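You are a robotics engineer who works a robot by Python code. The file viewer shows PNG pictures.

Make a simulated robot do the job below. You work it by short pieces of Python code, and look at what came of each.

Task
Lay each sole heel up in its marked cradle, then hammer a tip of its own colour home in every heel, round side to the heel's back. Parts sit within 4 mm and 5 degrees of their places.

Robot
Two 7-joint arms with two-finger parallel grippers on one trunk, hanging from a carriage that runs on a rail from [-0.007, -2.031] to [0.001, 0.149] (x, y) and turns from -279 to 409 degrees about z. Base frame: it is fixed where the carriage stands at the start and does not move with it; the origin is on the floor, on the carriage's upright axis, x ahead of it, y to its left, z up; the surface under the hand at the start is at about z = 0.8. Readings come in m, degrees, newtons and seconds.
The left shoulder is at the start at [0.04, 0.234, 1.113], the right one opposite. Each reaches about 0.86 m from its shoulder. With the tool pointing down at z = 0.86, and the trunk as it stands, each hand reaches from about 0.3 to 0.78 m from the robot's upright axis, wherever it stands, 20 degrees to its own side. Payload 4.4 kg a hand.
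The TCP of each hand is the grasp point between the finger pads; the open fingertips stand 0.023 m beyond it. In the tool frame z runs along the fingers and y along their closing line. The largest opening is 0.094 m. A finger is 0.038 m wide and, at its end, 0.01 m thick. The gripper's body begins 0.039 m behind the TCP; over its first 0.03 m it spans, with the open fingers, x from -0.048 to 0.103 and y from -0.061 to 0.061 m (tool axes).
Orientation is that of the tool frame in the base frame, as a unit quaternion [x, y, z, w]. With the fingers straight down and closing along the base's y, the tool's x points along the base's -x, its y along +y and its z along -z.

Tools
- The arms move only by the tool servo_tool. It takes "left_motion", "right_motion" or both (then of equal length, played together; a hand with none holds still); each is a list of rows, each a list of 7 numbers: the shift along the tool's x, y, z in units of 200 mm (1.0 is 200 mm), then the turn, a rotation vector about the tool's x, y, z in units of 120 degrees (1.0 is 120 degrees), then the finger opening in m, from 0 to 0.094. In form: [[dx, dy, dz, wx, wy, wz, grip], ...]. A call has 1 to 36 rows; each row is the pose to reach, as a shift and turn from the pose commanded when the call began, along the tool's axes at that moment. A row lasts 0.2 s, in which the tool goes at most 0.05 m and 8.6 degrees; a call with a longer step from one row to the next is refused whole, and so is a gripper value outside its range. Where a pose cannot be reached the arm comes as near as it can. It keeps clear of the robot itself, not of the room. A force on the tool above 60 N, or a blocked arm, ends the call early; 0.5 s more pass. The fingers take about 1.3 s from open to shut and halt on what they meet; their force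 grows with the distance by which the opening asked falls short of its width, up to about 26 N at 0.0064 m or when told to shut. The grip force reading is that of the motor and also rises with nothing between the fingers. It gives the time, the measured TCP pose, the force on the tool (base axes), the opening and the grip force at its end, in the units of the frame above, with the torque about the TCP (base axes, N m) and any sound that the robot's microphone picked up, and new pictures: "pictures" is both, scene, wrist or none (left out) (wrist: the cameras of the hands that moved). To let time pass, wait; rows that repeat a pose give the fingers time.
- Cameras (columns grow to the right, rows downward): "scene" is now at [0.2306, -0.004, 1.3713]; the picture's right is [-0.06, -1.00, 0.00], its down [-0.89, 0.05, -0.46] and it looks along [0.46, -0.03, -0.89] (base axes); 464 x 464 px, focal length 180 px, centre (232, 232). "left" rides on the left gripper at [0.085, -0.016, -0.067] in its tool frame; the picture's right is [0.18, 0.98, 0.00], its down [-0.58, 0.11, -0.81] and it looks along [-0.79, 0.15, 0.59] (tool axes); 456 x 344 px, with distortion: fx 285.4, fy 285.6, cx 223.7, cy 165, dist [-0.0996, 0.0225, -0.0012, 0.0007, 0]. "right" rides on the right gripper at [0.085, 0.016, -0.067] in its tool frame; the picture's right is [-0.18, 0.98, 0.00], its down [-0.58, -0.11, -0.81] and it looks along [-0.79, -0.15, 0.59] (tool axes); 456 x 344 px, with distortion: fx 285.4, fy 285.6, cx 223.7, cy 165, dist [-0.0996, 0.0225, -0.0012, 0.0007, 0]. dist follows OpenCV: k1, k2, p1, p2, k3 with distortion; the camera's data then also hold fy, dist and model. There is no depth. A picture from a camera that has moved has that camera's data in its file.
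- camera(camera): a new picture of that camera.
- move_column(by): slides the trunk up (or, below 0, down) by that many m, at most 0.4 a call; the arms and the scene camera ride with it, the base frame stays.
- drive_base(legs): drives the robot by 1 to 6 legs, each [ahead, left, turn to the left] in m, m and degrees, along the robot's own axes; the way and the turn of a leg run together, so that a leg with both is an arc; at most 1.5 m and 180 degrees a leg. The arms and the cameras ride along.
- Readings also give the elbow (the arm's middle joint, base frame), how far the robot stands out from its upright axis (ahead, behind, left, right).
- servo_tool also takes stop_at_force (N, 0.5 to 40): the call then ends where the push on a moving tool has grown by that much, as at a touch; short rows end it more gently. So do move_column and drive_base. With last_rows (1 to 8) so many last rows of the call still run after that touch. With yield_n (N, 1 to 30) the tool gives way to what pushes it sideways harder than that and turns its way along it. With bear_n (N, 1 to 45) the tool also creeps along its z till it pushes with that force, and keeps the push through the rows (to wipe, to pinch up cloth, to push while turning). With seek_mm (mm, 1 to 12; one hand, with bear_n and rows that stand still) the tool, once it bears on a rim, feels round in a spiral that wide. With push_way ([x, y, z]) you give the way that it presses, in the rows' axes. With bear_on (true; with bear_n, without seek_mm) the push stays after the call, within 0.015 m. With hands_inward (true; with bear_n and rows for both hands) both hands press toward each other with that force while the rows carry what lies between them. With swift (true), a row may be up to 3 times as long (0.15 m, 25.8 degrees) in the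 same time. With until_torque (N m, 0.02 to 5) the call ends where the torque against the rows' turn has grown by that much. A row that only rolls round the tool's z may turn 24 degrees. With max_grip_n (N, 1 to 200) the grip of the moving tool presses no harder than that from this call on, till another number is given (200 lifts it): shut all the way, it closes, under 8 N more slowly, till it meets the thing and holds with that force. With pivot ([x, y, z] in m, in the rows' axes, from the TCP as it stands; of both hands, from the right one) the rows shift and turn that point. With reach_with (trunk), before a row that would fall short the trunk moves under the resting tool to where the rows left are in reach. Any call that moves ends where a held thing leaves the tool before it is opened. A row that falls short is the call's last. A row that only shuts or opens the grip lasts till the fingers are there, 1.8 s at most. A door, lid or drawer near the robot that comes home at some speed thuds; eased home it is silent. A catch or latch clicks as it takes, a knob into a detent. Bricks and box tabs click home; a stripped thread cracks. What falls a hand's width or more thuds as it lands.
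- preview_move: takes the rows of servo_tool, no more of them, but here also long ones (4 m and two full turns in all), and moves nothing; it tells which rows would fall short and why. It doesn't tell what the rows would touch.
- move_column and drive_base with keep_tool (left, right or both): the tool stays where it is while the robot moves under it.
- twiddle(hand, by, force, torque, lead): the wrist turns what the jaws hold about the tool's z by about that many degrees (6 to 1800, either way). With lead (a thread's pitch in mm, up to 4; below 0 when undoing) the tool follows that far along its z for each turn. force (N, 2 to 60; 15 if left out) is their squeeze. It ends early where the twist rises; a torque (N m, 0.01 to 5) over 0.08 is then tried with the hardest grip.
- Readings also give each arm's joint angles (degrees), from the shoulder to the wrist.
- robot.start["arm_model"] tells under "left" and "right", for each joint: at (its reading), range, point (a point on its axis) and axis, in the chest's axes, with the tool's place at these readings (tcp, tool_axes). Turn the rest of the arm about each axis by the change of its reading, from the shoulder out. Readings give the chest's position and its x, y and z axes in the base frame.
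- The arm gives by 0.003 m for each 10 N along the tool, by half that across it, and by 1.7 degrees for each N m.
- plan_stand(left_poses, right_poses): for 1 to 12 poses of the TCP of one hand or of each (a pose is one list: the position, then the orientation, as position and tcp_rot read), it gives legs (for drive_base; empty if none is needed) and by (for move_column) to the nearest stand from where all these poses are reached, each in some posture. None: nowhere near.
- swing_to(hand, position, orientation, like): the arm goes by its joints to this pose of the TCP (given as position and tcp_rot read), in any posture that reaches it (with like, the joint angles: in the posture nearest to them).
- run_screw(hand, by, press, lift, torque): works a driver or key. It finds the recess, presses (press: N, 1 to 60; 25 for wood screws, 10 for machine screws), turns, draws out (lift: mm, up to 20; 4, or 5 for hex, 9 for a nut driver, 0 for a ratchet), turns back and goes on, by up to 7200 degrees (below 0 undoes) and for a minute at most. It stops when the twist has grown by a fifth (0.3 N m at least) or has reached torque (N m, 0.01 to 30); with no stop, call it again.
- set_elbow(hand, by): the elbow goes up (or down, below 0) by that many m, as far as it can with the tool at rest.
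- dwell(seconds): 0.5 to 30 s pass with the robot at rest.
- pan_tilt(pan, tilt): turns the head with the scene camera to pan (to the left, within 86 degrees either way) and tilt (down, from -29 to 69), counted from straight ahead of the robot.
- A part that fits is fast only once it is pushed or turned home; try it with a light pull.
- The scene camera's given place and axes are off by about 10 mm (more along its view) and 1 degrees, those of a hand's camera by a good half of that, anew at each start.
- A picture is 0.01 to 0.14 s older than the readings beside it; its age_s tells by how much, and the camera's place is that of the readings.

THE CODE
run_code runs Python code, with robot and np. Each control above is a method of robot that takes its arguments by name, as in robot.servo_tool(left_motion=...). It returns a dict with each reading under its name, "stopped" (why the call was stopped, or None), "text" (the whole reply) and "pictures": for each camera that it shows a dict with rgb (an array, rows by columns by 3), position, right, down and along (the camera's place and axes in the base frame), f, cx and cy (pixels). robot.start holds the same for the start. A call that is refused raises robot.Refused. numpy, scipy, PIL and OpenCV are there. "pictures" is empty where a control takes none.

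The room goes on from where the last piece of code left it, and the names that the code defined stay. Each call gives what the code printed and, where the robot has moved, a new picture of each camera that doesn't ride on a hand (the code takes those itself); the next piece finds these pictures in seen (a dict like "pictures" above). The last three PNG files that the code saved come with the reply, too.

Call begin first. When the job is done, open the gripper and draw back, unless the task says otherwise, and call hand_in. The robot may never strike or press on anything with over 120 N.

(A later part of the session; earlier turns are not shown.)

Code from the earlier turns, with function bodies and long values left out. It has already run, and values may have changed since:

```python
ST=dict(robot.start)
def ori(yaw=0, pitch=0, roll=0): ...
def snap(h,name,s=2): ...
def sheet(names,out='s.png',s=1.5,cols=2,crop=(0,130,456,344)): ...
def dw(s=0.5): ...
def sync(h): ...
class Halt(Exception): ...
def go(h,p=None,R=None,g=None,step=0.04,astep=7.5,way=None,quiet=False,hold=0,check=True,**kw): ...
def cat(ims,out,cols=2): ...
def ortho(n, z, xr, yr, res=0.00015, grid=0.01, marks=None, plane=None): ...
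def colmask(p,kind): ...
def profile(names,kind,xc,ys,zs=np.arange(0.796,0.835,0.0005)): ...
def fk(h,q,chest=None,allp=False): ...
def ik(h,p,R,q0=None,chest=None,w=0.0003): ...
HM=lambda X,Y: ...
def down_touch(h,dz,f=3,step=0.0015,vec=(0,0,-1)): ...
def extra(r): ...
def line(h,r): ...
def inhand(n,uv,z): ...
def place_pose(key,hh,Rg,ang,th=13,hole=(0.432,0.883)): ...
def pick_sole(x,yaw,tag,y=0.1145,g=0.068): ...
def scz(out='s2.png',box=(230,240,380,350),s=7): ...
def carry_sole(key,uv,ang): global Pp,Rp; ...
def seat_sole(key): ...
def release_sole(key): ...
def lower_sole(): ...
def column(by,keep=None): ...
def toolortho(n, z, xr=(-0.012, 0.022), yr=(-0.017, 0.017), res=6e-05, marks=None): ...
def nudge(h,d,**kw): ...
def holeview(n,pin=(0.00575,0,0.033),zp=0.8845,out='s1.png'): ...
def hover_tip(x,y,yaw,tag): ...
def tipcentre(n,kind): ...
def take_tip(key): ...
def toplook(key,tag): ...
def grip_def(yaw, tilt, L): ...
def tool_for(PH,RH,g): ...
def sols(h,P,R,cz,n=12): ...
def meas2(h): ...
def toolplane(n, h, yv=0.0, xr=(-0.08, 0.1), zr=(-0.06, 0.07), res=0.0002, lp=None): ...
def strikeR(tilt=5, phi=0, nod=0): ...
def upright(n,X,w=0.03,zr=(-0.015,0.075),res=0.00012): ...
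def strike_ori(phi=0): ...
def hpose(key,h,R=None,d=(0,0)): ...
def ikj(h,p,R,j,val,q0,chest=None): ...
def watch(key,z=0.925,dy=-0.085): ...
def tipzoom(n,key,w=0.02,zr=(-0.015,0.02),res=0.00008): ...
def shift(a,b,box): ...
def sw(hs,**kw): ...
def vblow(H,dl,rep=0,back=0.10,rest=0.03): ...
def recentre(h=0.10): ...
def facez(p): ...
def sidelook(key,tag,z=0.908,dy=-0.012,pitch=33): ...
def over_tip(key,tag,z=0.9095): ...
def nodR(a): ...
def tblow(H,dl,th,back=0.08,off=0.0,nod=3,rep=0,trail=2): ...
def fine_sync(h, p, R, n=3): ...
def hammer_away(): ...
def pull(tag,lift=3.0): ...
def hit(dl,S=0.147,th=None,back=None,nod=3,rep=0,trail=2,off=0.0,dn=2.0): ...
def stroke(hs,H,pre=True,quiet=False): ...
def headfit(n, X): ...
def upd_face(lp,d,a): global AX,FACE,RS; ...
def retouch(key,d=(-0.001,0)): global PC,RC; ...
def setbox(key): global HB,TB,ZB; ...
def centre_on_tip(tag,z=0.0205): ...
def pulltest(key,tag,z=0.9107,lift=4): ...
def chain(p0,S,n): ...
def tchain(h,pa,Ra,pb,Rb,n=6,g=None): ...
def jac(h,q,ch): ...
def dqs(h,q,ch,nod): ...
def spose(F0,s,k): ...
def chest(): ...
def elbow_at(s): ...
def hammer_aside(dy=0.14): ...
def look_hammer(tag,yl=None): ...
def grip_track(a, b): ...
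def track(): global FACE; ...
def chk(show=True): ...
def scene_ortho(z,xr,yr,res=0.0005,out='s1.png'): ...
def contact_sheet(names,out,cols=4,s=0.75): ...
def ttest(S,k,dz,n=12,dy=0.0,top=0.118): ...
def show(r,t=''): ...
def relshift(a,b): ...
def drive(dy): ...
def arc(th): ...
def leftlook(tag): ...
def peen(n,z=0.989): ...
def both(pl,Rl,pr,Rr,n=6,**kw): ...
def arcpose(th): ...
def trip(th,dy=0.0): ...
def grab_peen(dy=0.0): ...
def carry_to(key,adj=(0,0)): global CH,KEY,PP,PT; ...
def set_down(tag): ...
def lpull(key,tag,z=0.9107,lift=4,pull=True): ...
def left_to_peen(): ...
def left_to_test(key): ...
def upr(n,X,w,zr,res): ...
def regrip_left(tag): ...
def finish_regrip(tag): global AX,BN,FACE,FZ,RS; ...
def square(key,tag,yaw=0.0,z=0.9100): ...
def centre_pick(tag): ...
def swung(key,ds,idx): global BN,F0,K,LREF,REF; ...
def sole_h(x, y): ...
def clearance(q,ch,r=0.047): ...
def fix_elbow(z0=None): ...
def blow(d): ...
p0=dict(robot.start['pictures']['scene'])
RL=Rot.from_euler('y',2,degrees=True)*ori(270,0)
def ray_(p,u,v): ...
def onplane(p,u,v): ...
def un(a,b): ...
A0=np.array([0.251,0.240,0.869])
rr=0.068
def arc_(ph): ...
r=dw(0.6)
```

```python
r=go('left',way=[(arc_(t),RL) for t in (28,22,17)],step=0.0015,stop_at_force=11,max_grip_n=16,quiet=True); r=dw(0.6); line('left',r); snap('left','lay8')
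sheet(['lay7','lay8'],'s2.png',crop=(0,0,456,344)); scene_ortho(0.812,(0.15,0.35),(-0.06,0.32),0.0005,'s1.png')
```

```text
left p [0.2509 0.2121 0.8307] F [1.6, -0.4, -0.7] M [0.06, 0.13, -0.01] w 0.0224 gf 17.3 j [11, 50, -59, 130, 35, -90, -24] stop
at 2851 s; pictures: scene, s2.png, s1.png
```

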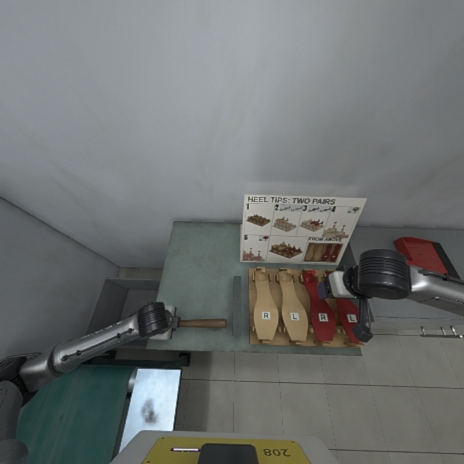

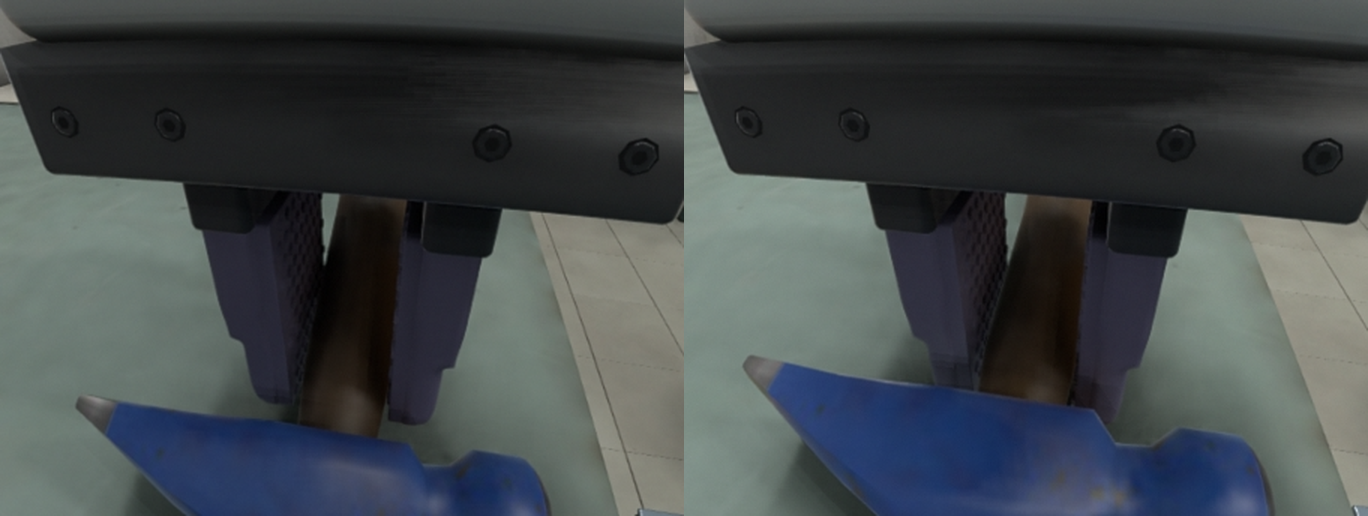

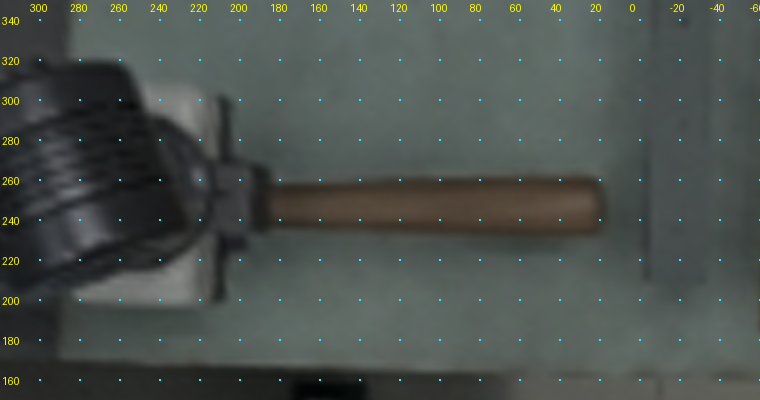

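```python
r=go('left',[0.251,0.2105,0.8258],RL,step=0.001,stop_at_force=8,quiet=True); r=dw(0.6); line('left',r); snap('left','lay9')
for f in (8,4,2):
    go('left',None,None,g=0.0,max_grip_n=f,quiet=True,hold=2); r=dw(0.6); line('left',r)
snap('left','lay10')
sheet(['lay9','lay10'],'s2.png',crop=(0,0,456,344)); scene_ortho(0.812,(0.15,0.35),(-0.06,0.32),0.0005,'s1.png')
```

```text
left p [0.2505 0.2099 0.8247] F [0.6, 0.4, -0.7] M [0.06, 0.14, 0.0] w 0.0224 gf 16.9 j [11, 50, -59, 129, 34, -90, -24] stop  
left p [0.2506 0.2099 0.8243] F [0.3, 0.7, -1.9] M [0.04, 0.07, 0.0] w 0.0228 gf 8.3 j [11, 49, -59, 129, 34, -90, -24] stop  
left p [0.2523 0.2114 0.8245] F [0.1, -0.6, -1.4] M [0.05, -0.01, 0.01] w 0.0228 gf 5.9 j [11, 49, -59, 129, 34, -90, -24] stop  
left p [0.2523 0.2114 0.8246] F [0.1, -0.5, -0.8] M [0.01, -0.02, -0.02] w 0.0228 gf 3.0 j [11, 49, -59, 129, 34, -90, -24] stop
at 2857 s; pictures: scene, s2.png, s1.png
```

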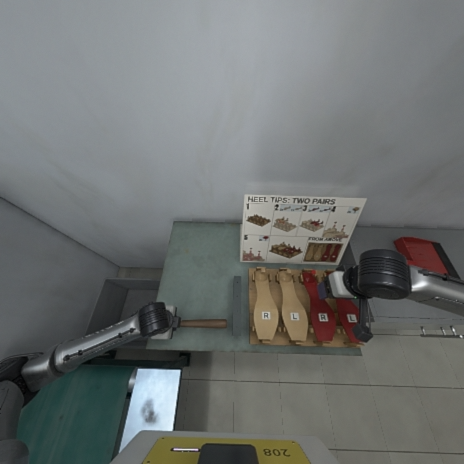

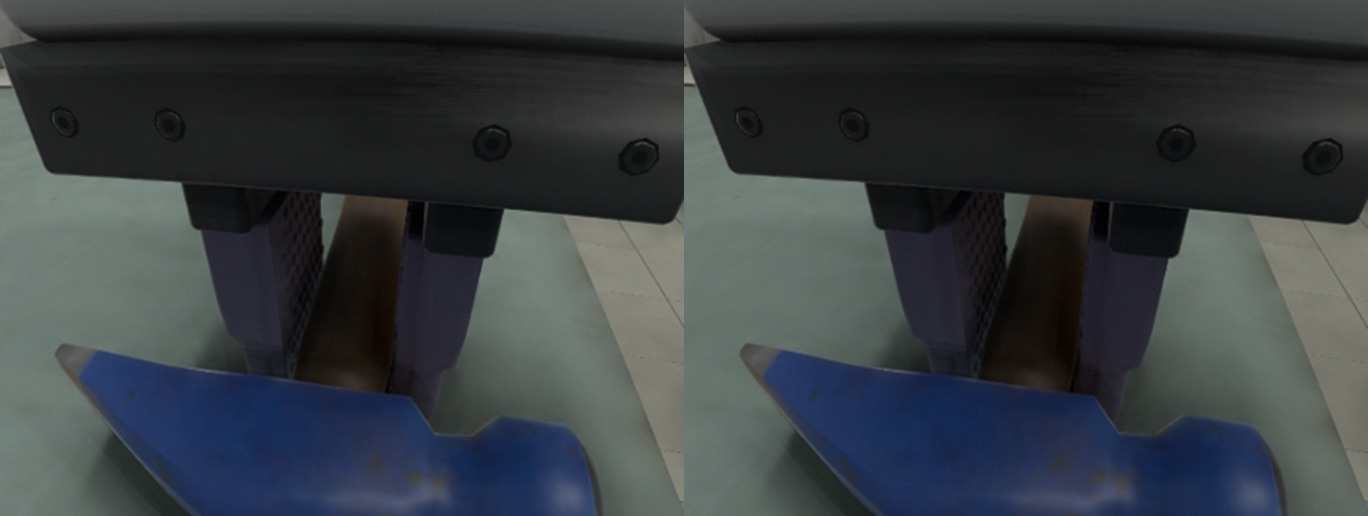

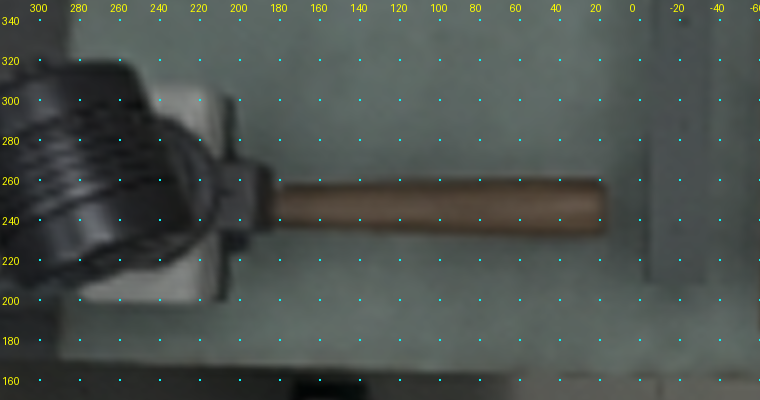

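```python
go('left',None,None,g=0.04,max_grip_n=200,quiet=True,hold=2); r=dw(0.6); line('left',r); snap('left','lay11')
r=go('left',[0.252,0.208,0.875],RL,step=0.005,stop_at_force=4,quiet=True); r=dw(0.5); line('left',r); snap('left','lay12')
go('left',[0.34,0.26,1.0],RL,g=0.06,step=0.02,quiet=True); line('left',ST)
sheet(['lay11','lay12'],'s2.png',crop=(0,0,456,344))
a=ortho(p0,0.812,(0.15,0.35),(-0.06,0.32),0.0005,0.02); b=scene_ortho(0.812,(0.15,0.35),(-0.06,0.32),0.0005,'s1.png'); cat([a,b],'s1.png',2)
```

```text
left p [0.2535 0.2103 0.8231] F [0.2, -0.4, 0.6] M [0.04, 0.0, 0.0] w 0.0398 gf 0.1 j [11, 50, -59, 129, 35, -89, -24] stop  
left p [0.2516 0.2091 0.873 ] F [0.3, -0.6, 0.6] M [0.01, -0.01, 0.0] w 0.0398 gf 0.0 j [13, 51, -57, 136, 39, -96, -22] stop  
left p [0.3361 0.2601 1.0004] F [1.0, 0.5, 0.2] M [0.01, -0.03, 0.01] w 0.0598 gf 0.0 j [32, 58, -46, 136, 66, -104, -26] stop
at 2864 s; pictures: scene, s2.png, s1.png
```

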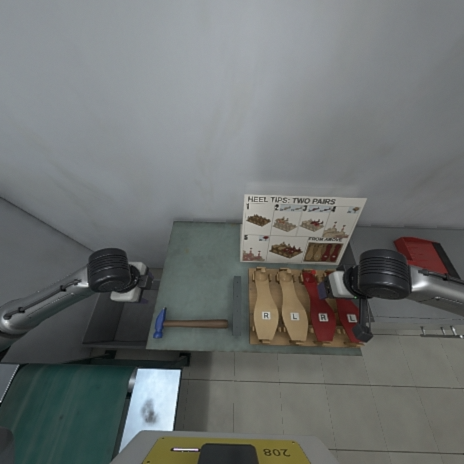

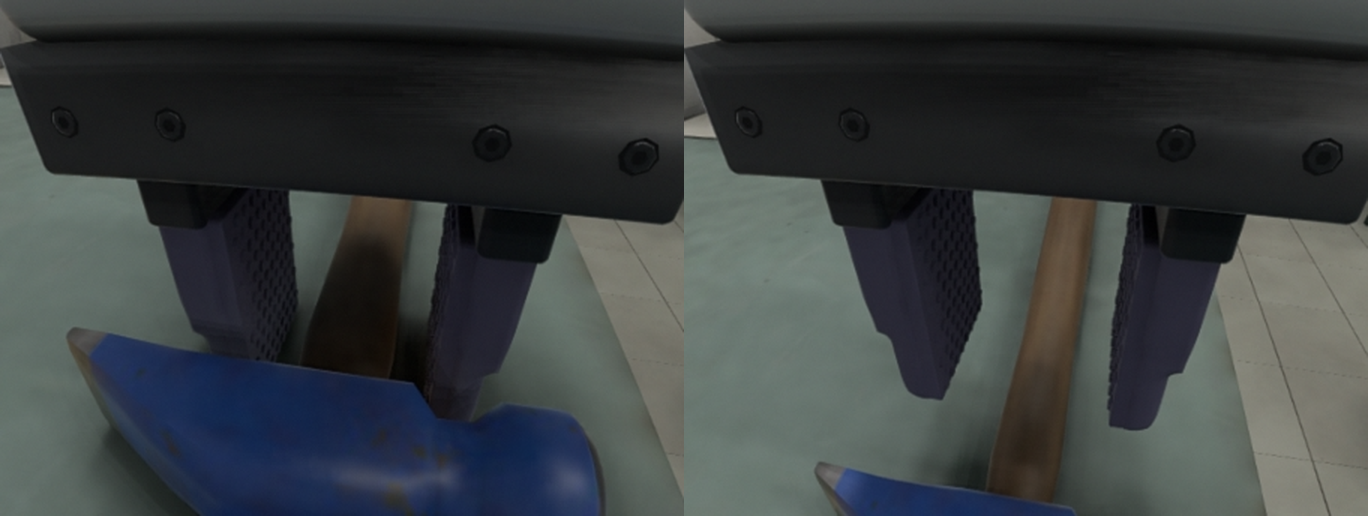

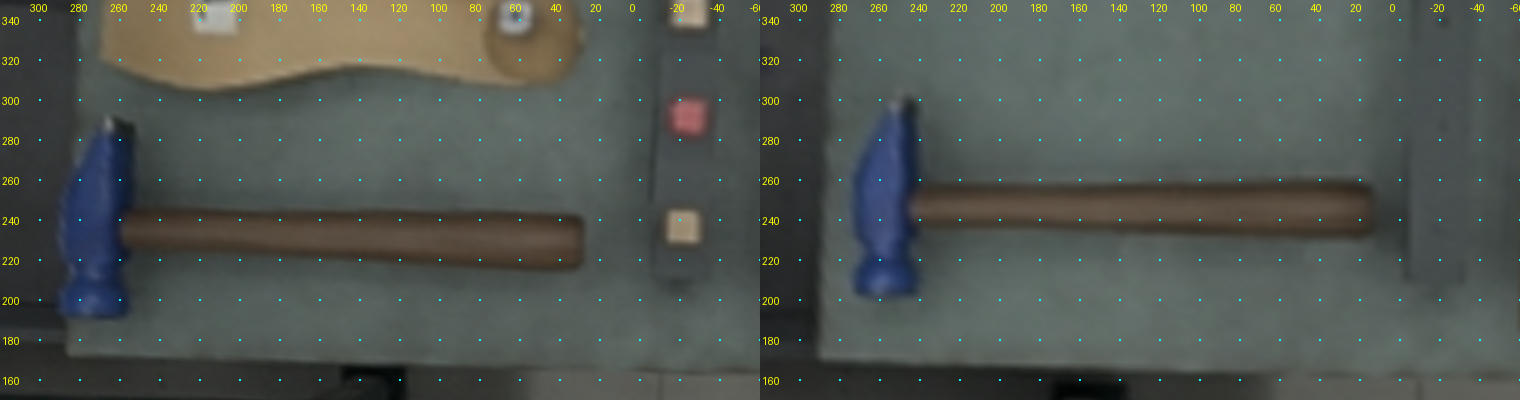

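```python
go('right',[0.30,-0.17,1.02],ori(0,-25),g=0.094,quiet=True); dw(); snap('right','fin1')
go('right',[0.30,-0.36,1.02],ori(0,-25),quiet=True); dw(); snap('right','fin2')
sheet(['fin1','fin2'],'s2.png',crop=(0,0,456,344))
go('right',[0.30,-0.52,1.12],ori(0,0),quiet=True)
a=ortho(p0,0.81,(0.10,0.80),(-1.2,0.35),0.0012,0.1); b=scene_ortho(0.81,(0.10,0.80),(-1.2,0.35),0.0012,'s1.png'); cat([a,b],'s1.png',1)
scene_ortho(0.88,(0.16,0.50),(-0.48,-0.04),0.0005,'s3.png')
```

```text
at 2872 s; pictures: scene, s2.png, s1.png, s3.png
```

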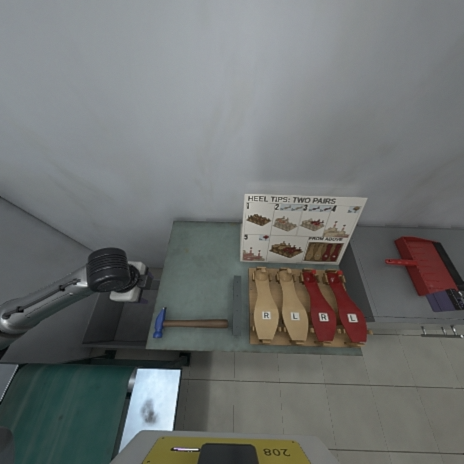

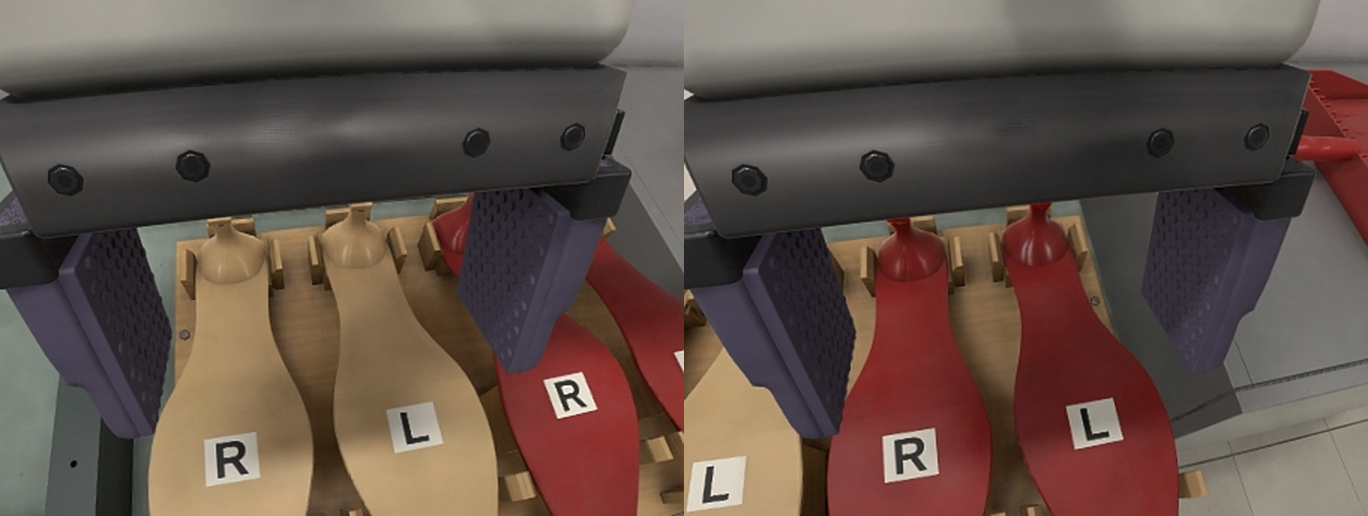

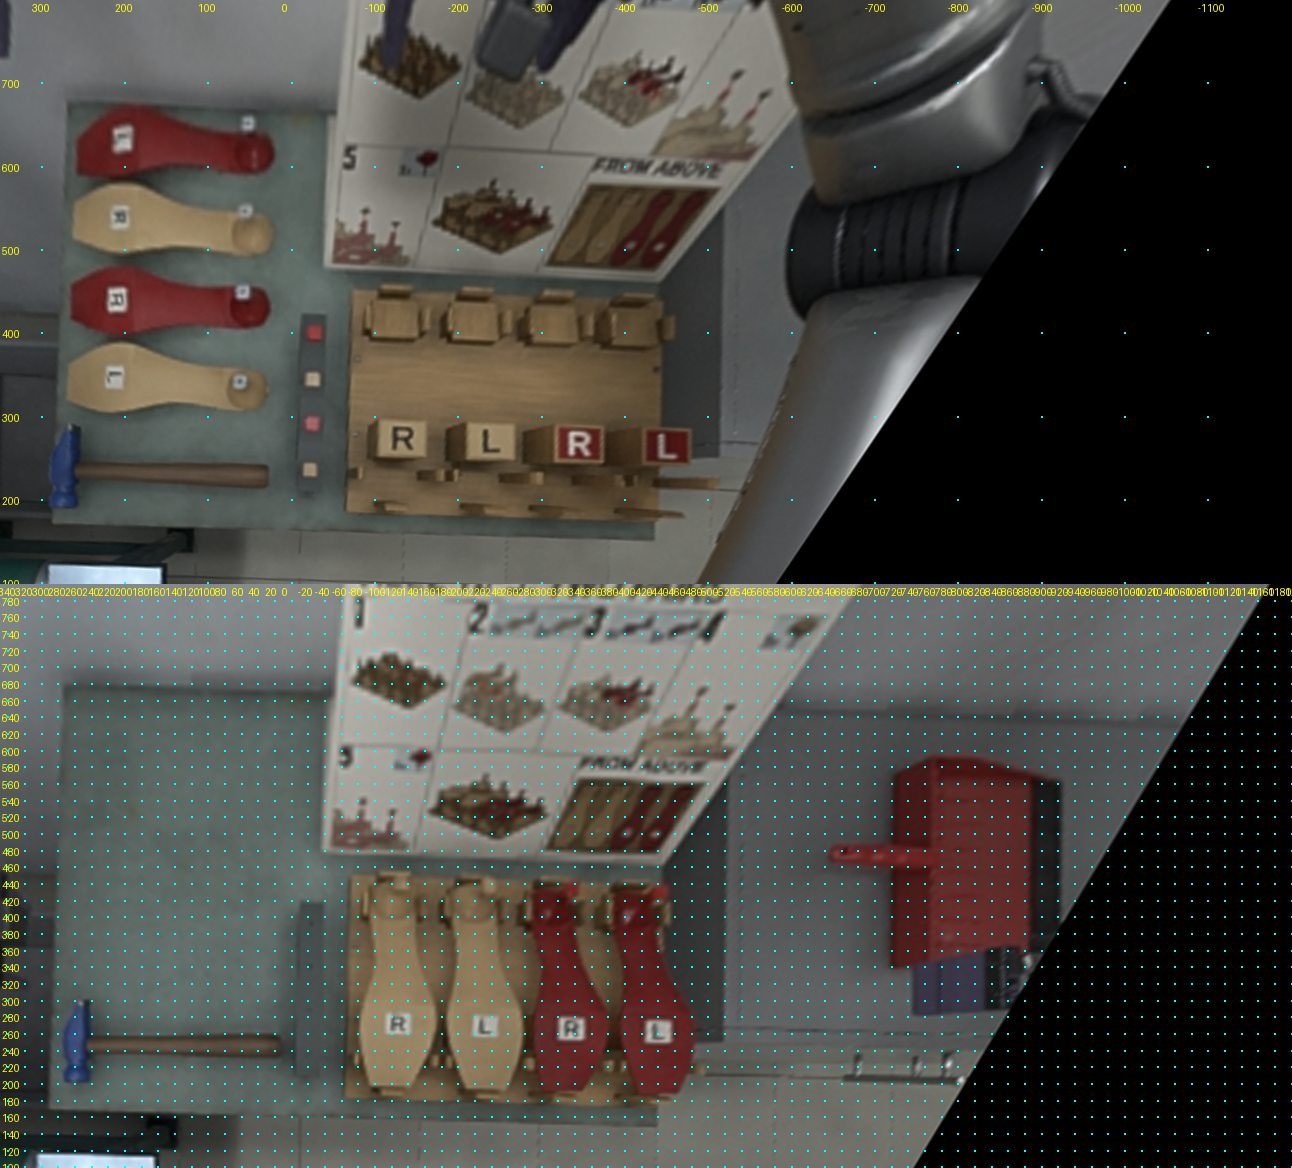

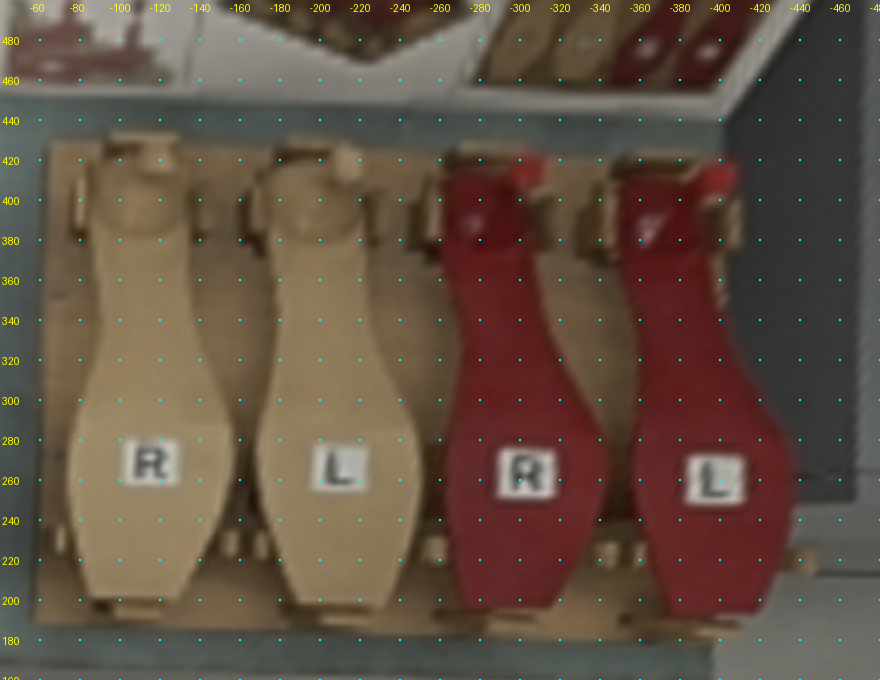

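```python
go('left',[0.36,0.36,1.10],RL,g=0.094,step=0.025,quiet=True); r=dw(2.0); line('left',r); line('right',r)
```

```text
left p [0.3574 0.359  1.1015] F [-0.1, 0.1, 0.6] M [-0.03, 0.01, -0.02] w 0.0937 gf 0.1 j [38, 74, -34, 132, 86, -103, -39] stop  
right p [ 0.3011 -0.5209  1.1235] F [-0.3, -0.2, 0.6] M [0.0, 0.02, -0.02] w 0.0939 gf 0.1 j [77, 103, -78, 124, 92, -88, 21] stop
at 2875 s; pictures: scene
```

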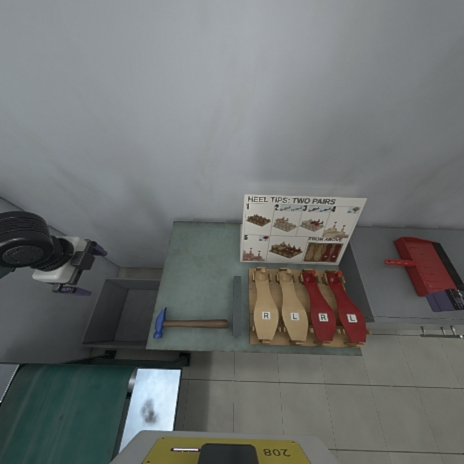

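Request:
hand_in()

```text
Handed in.
```

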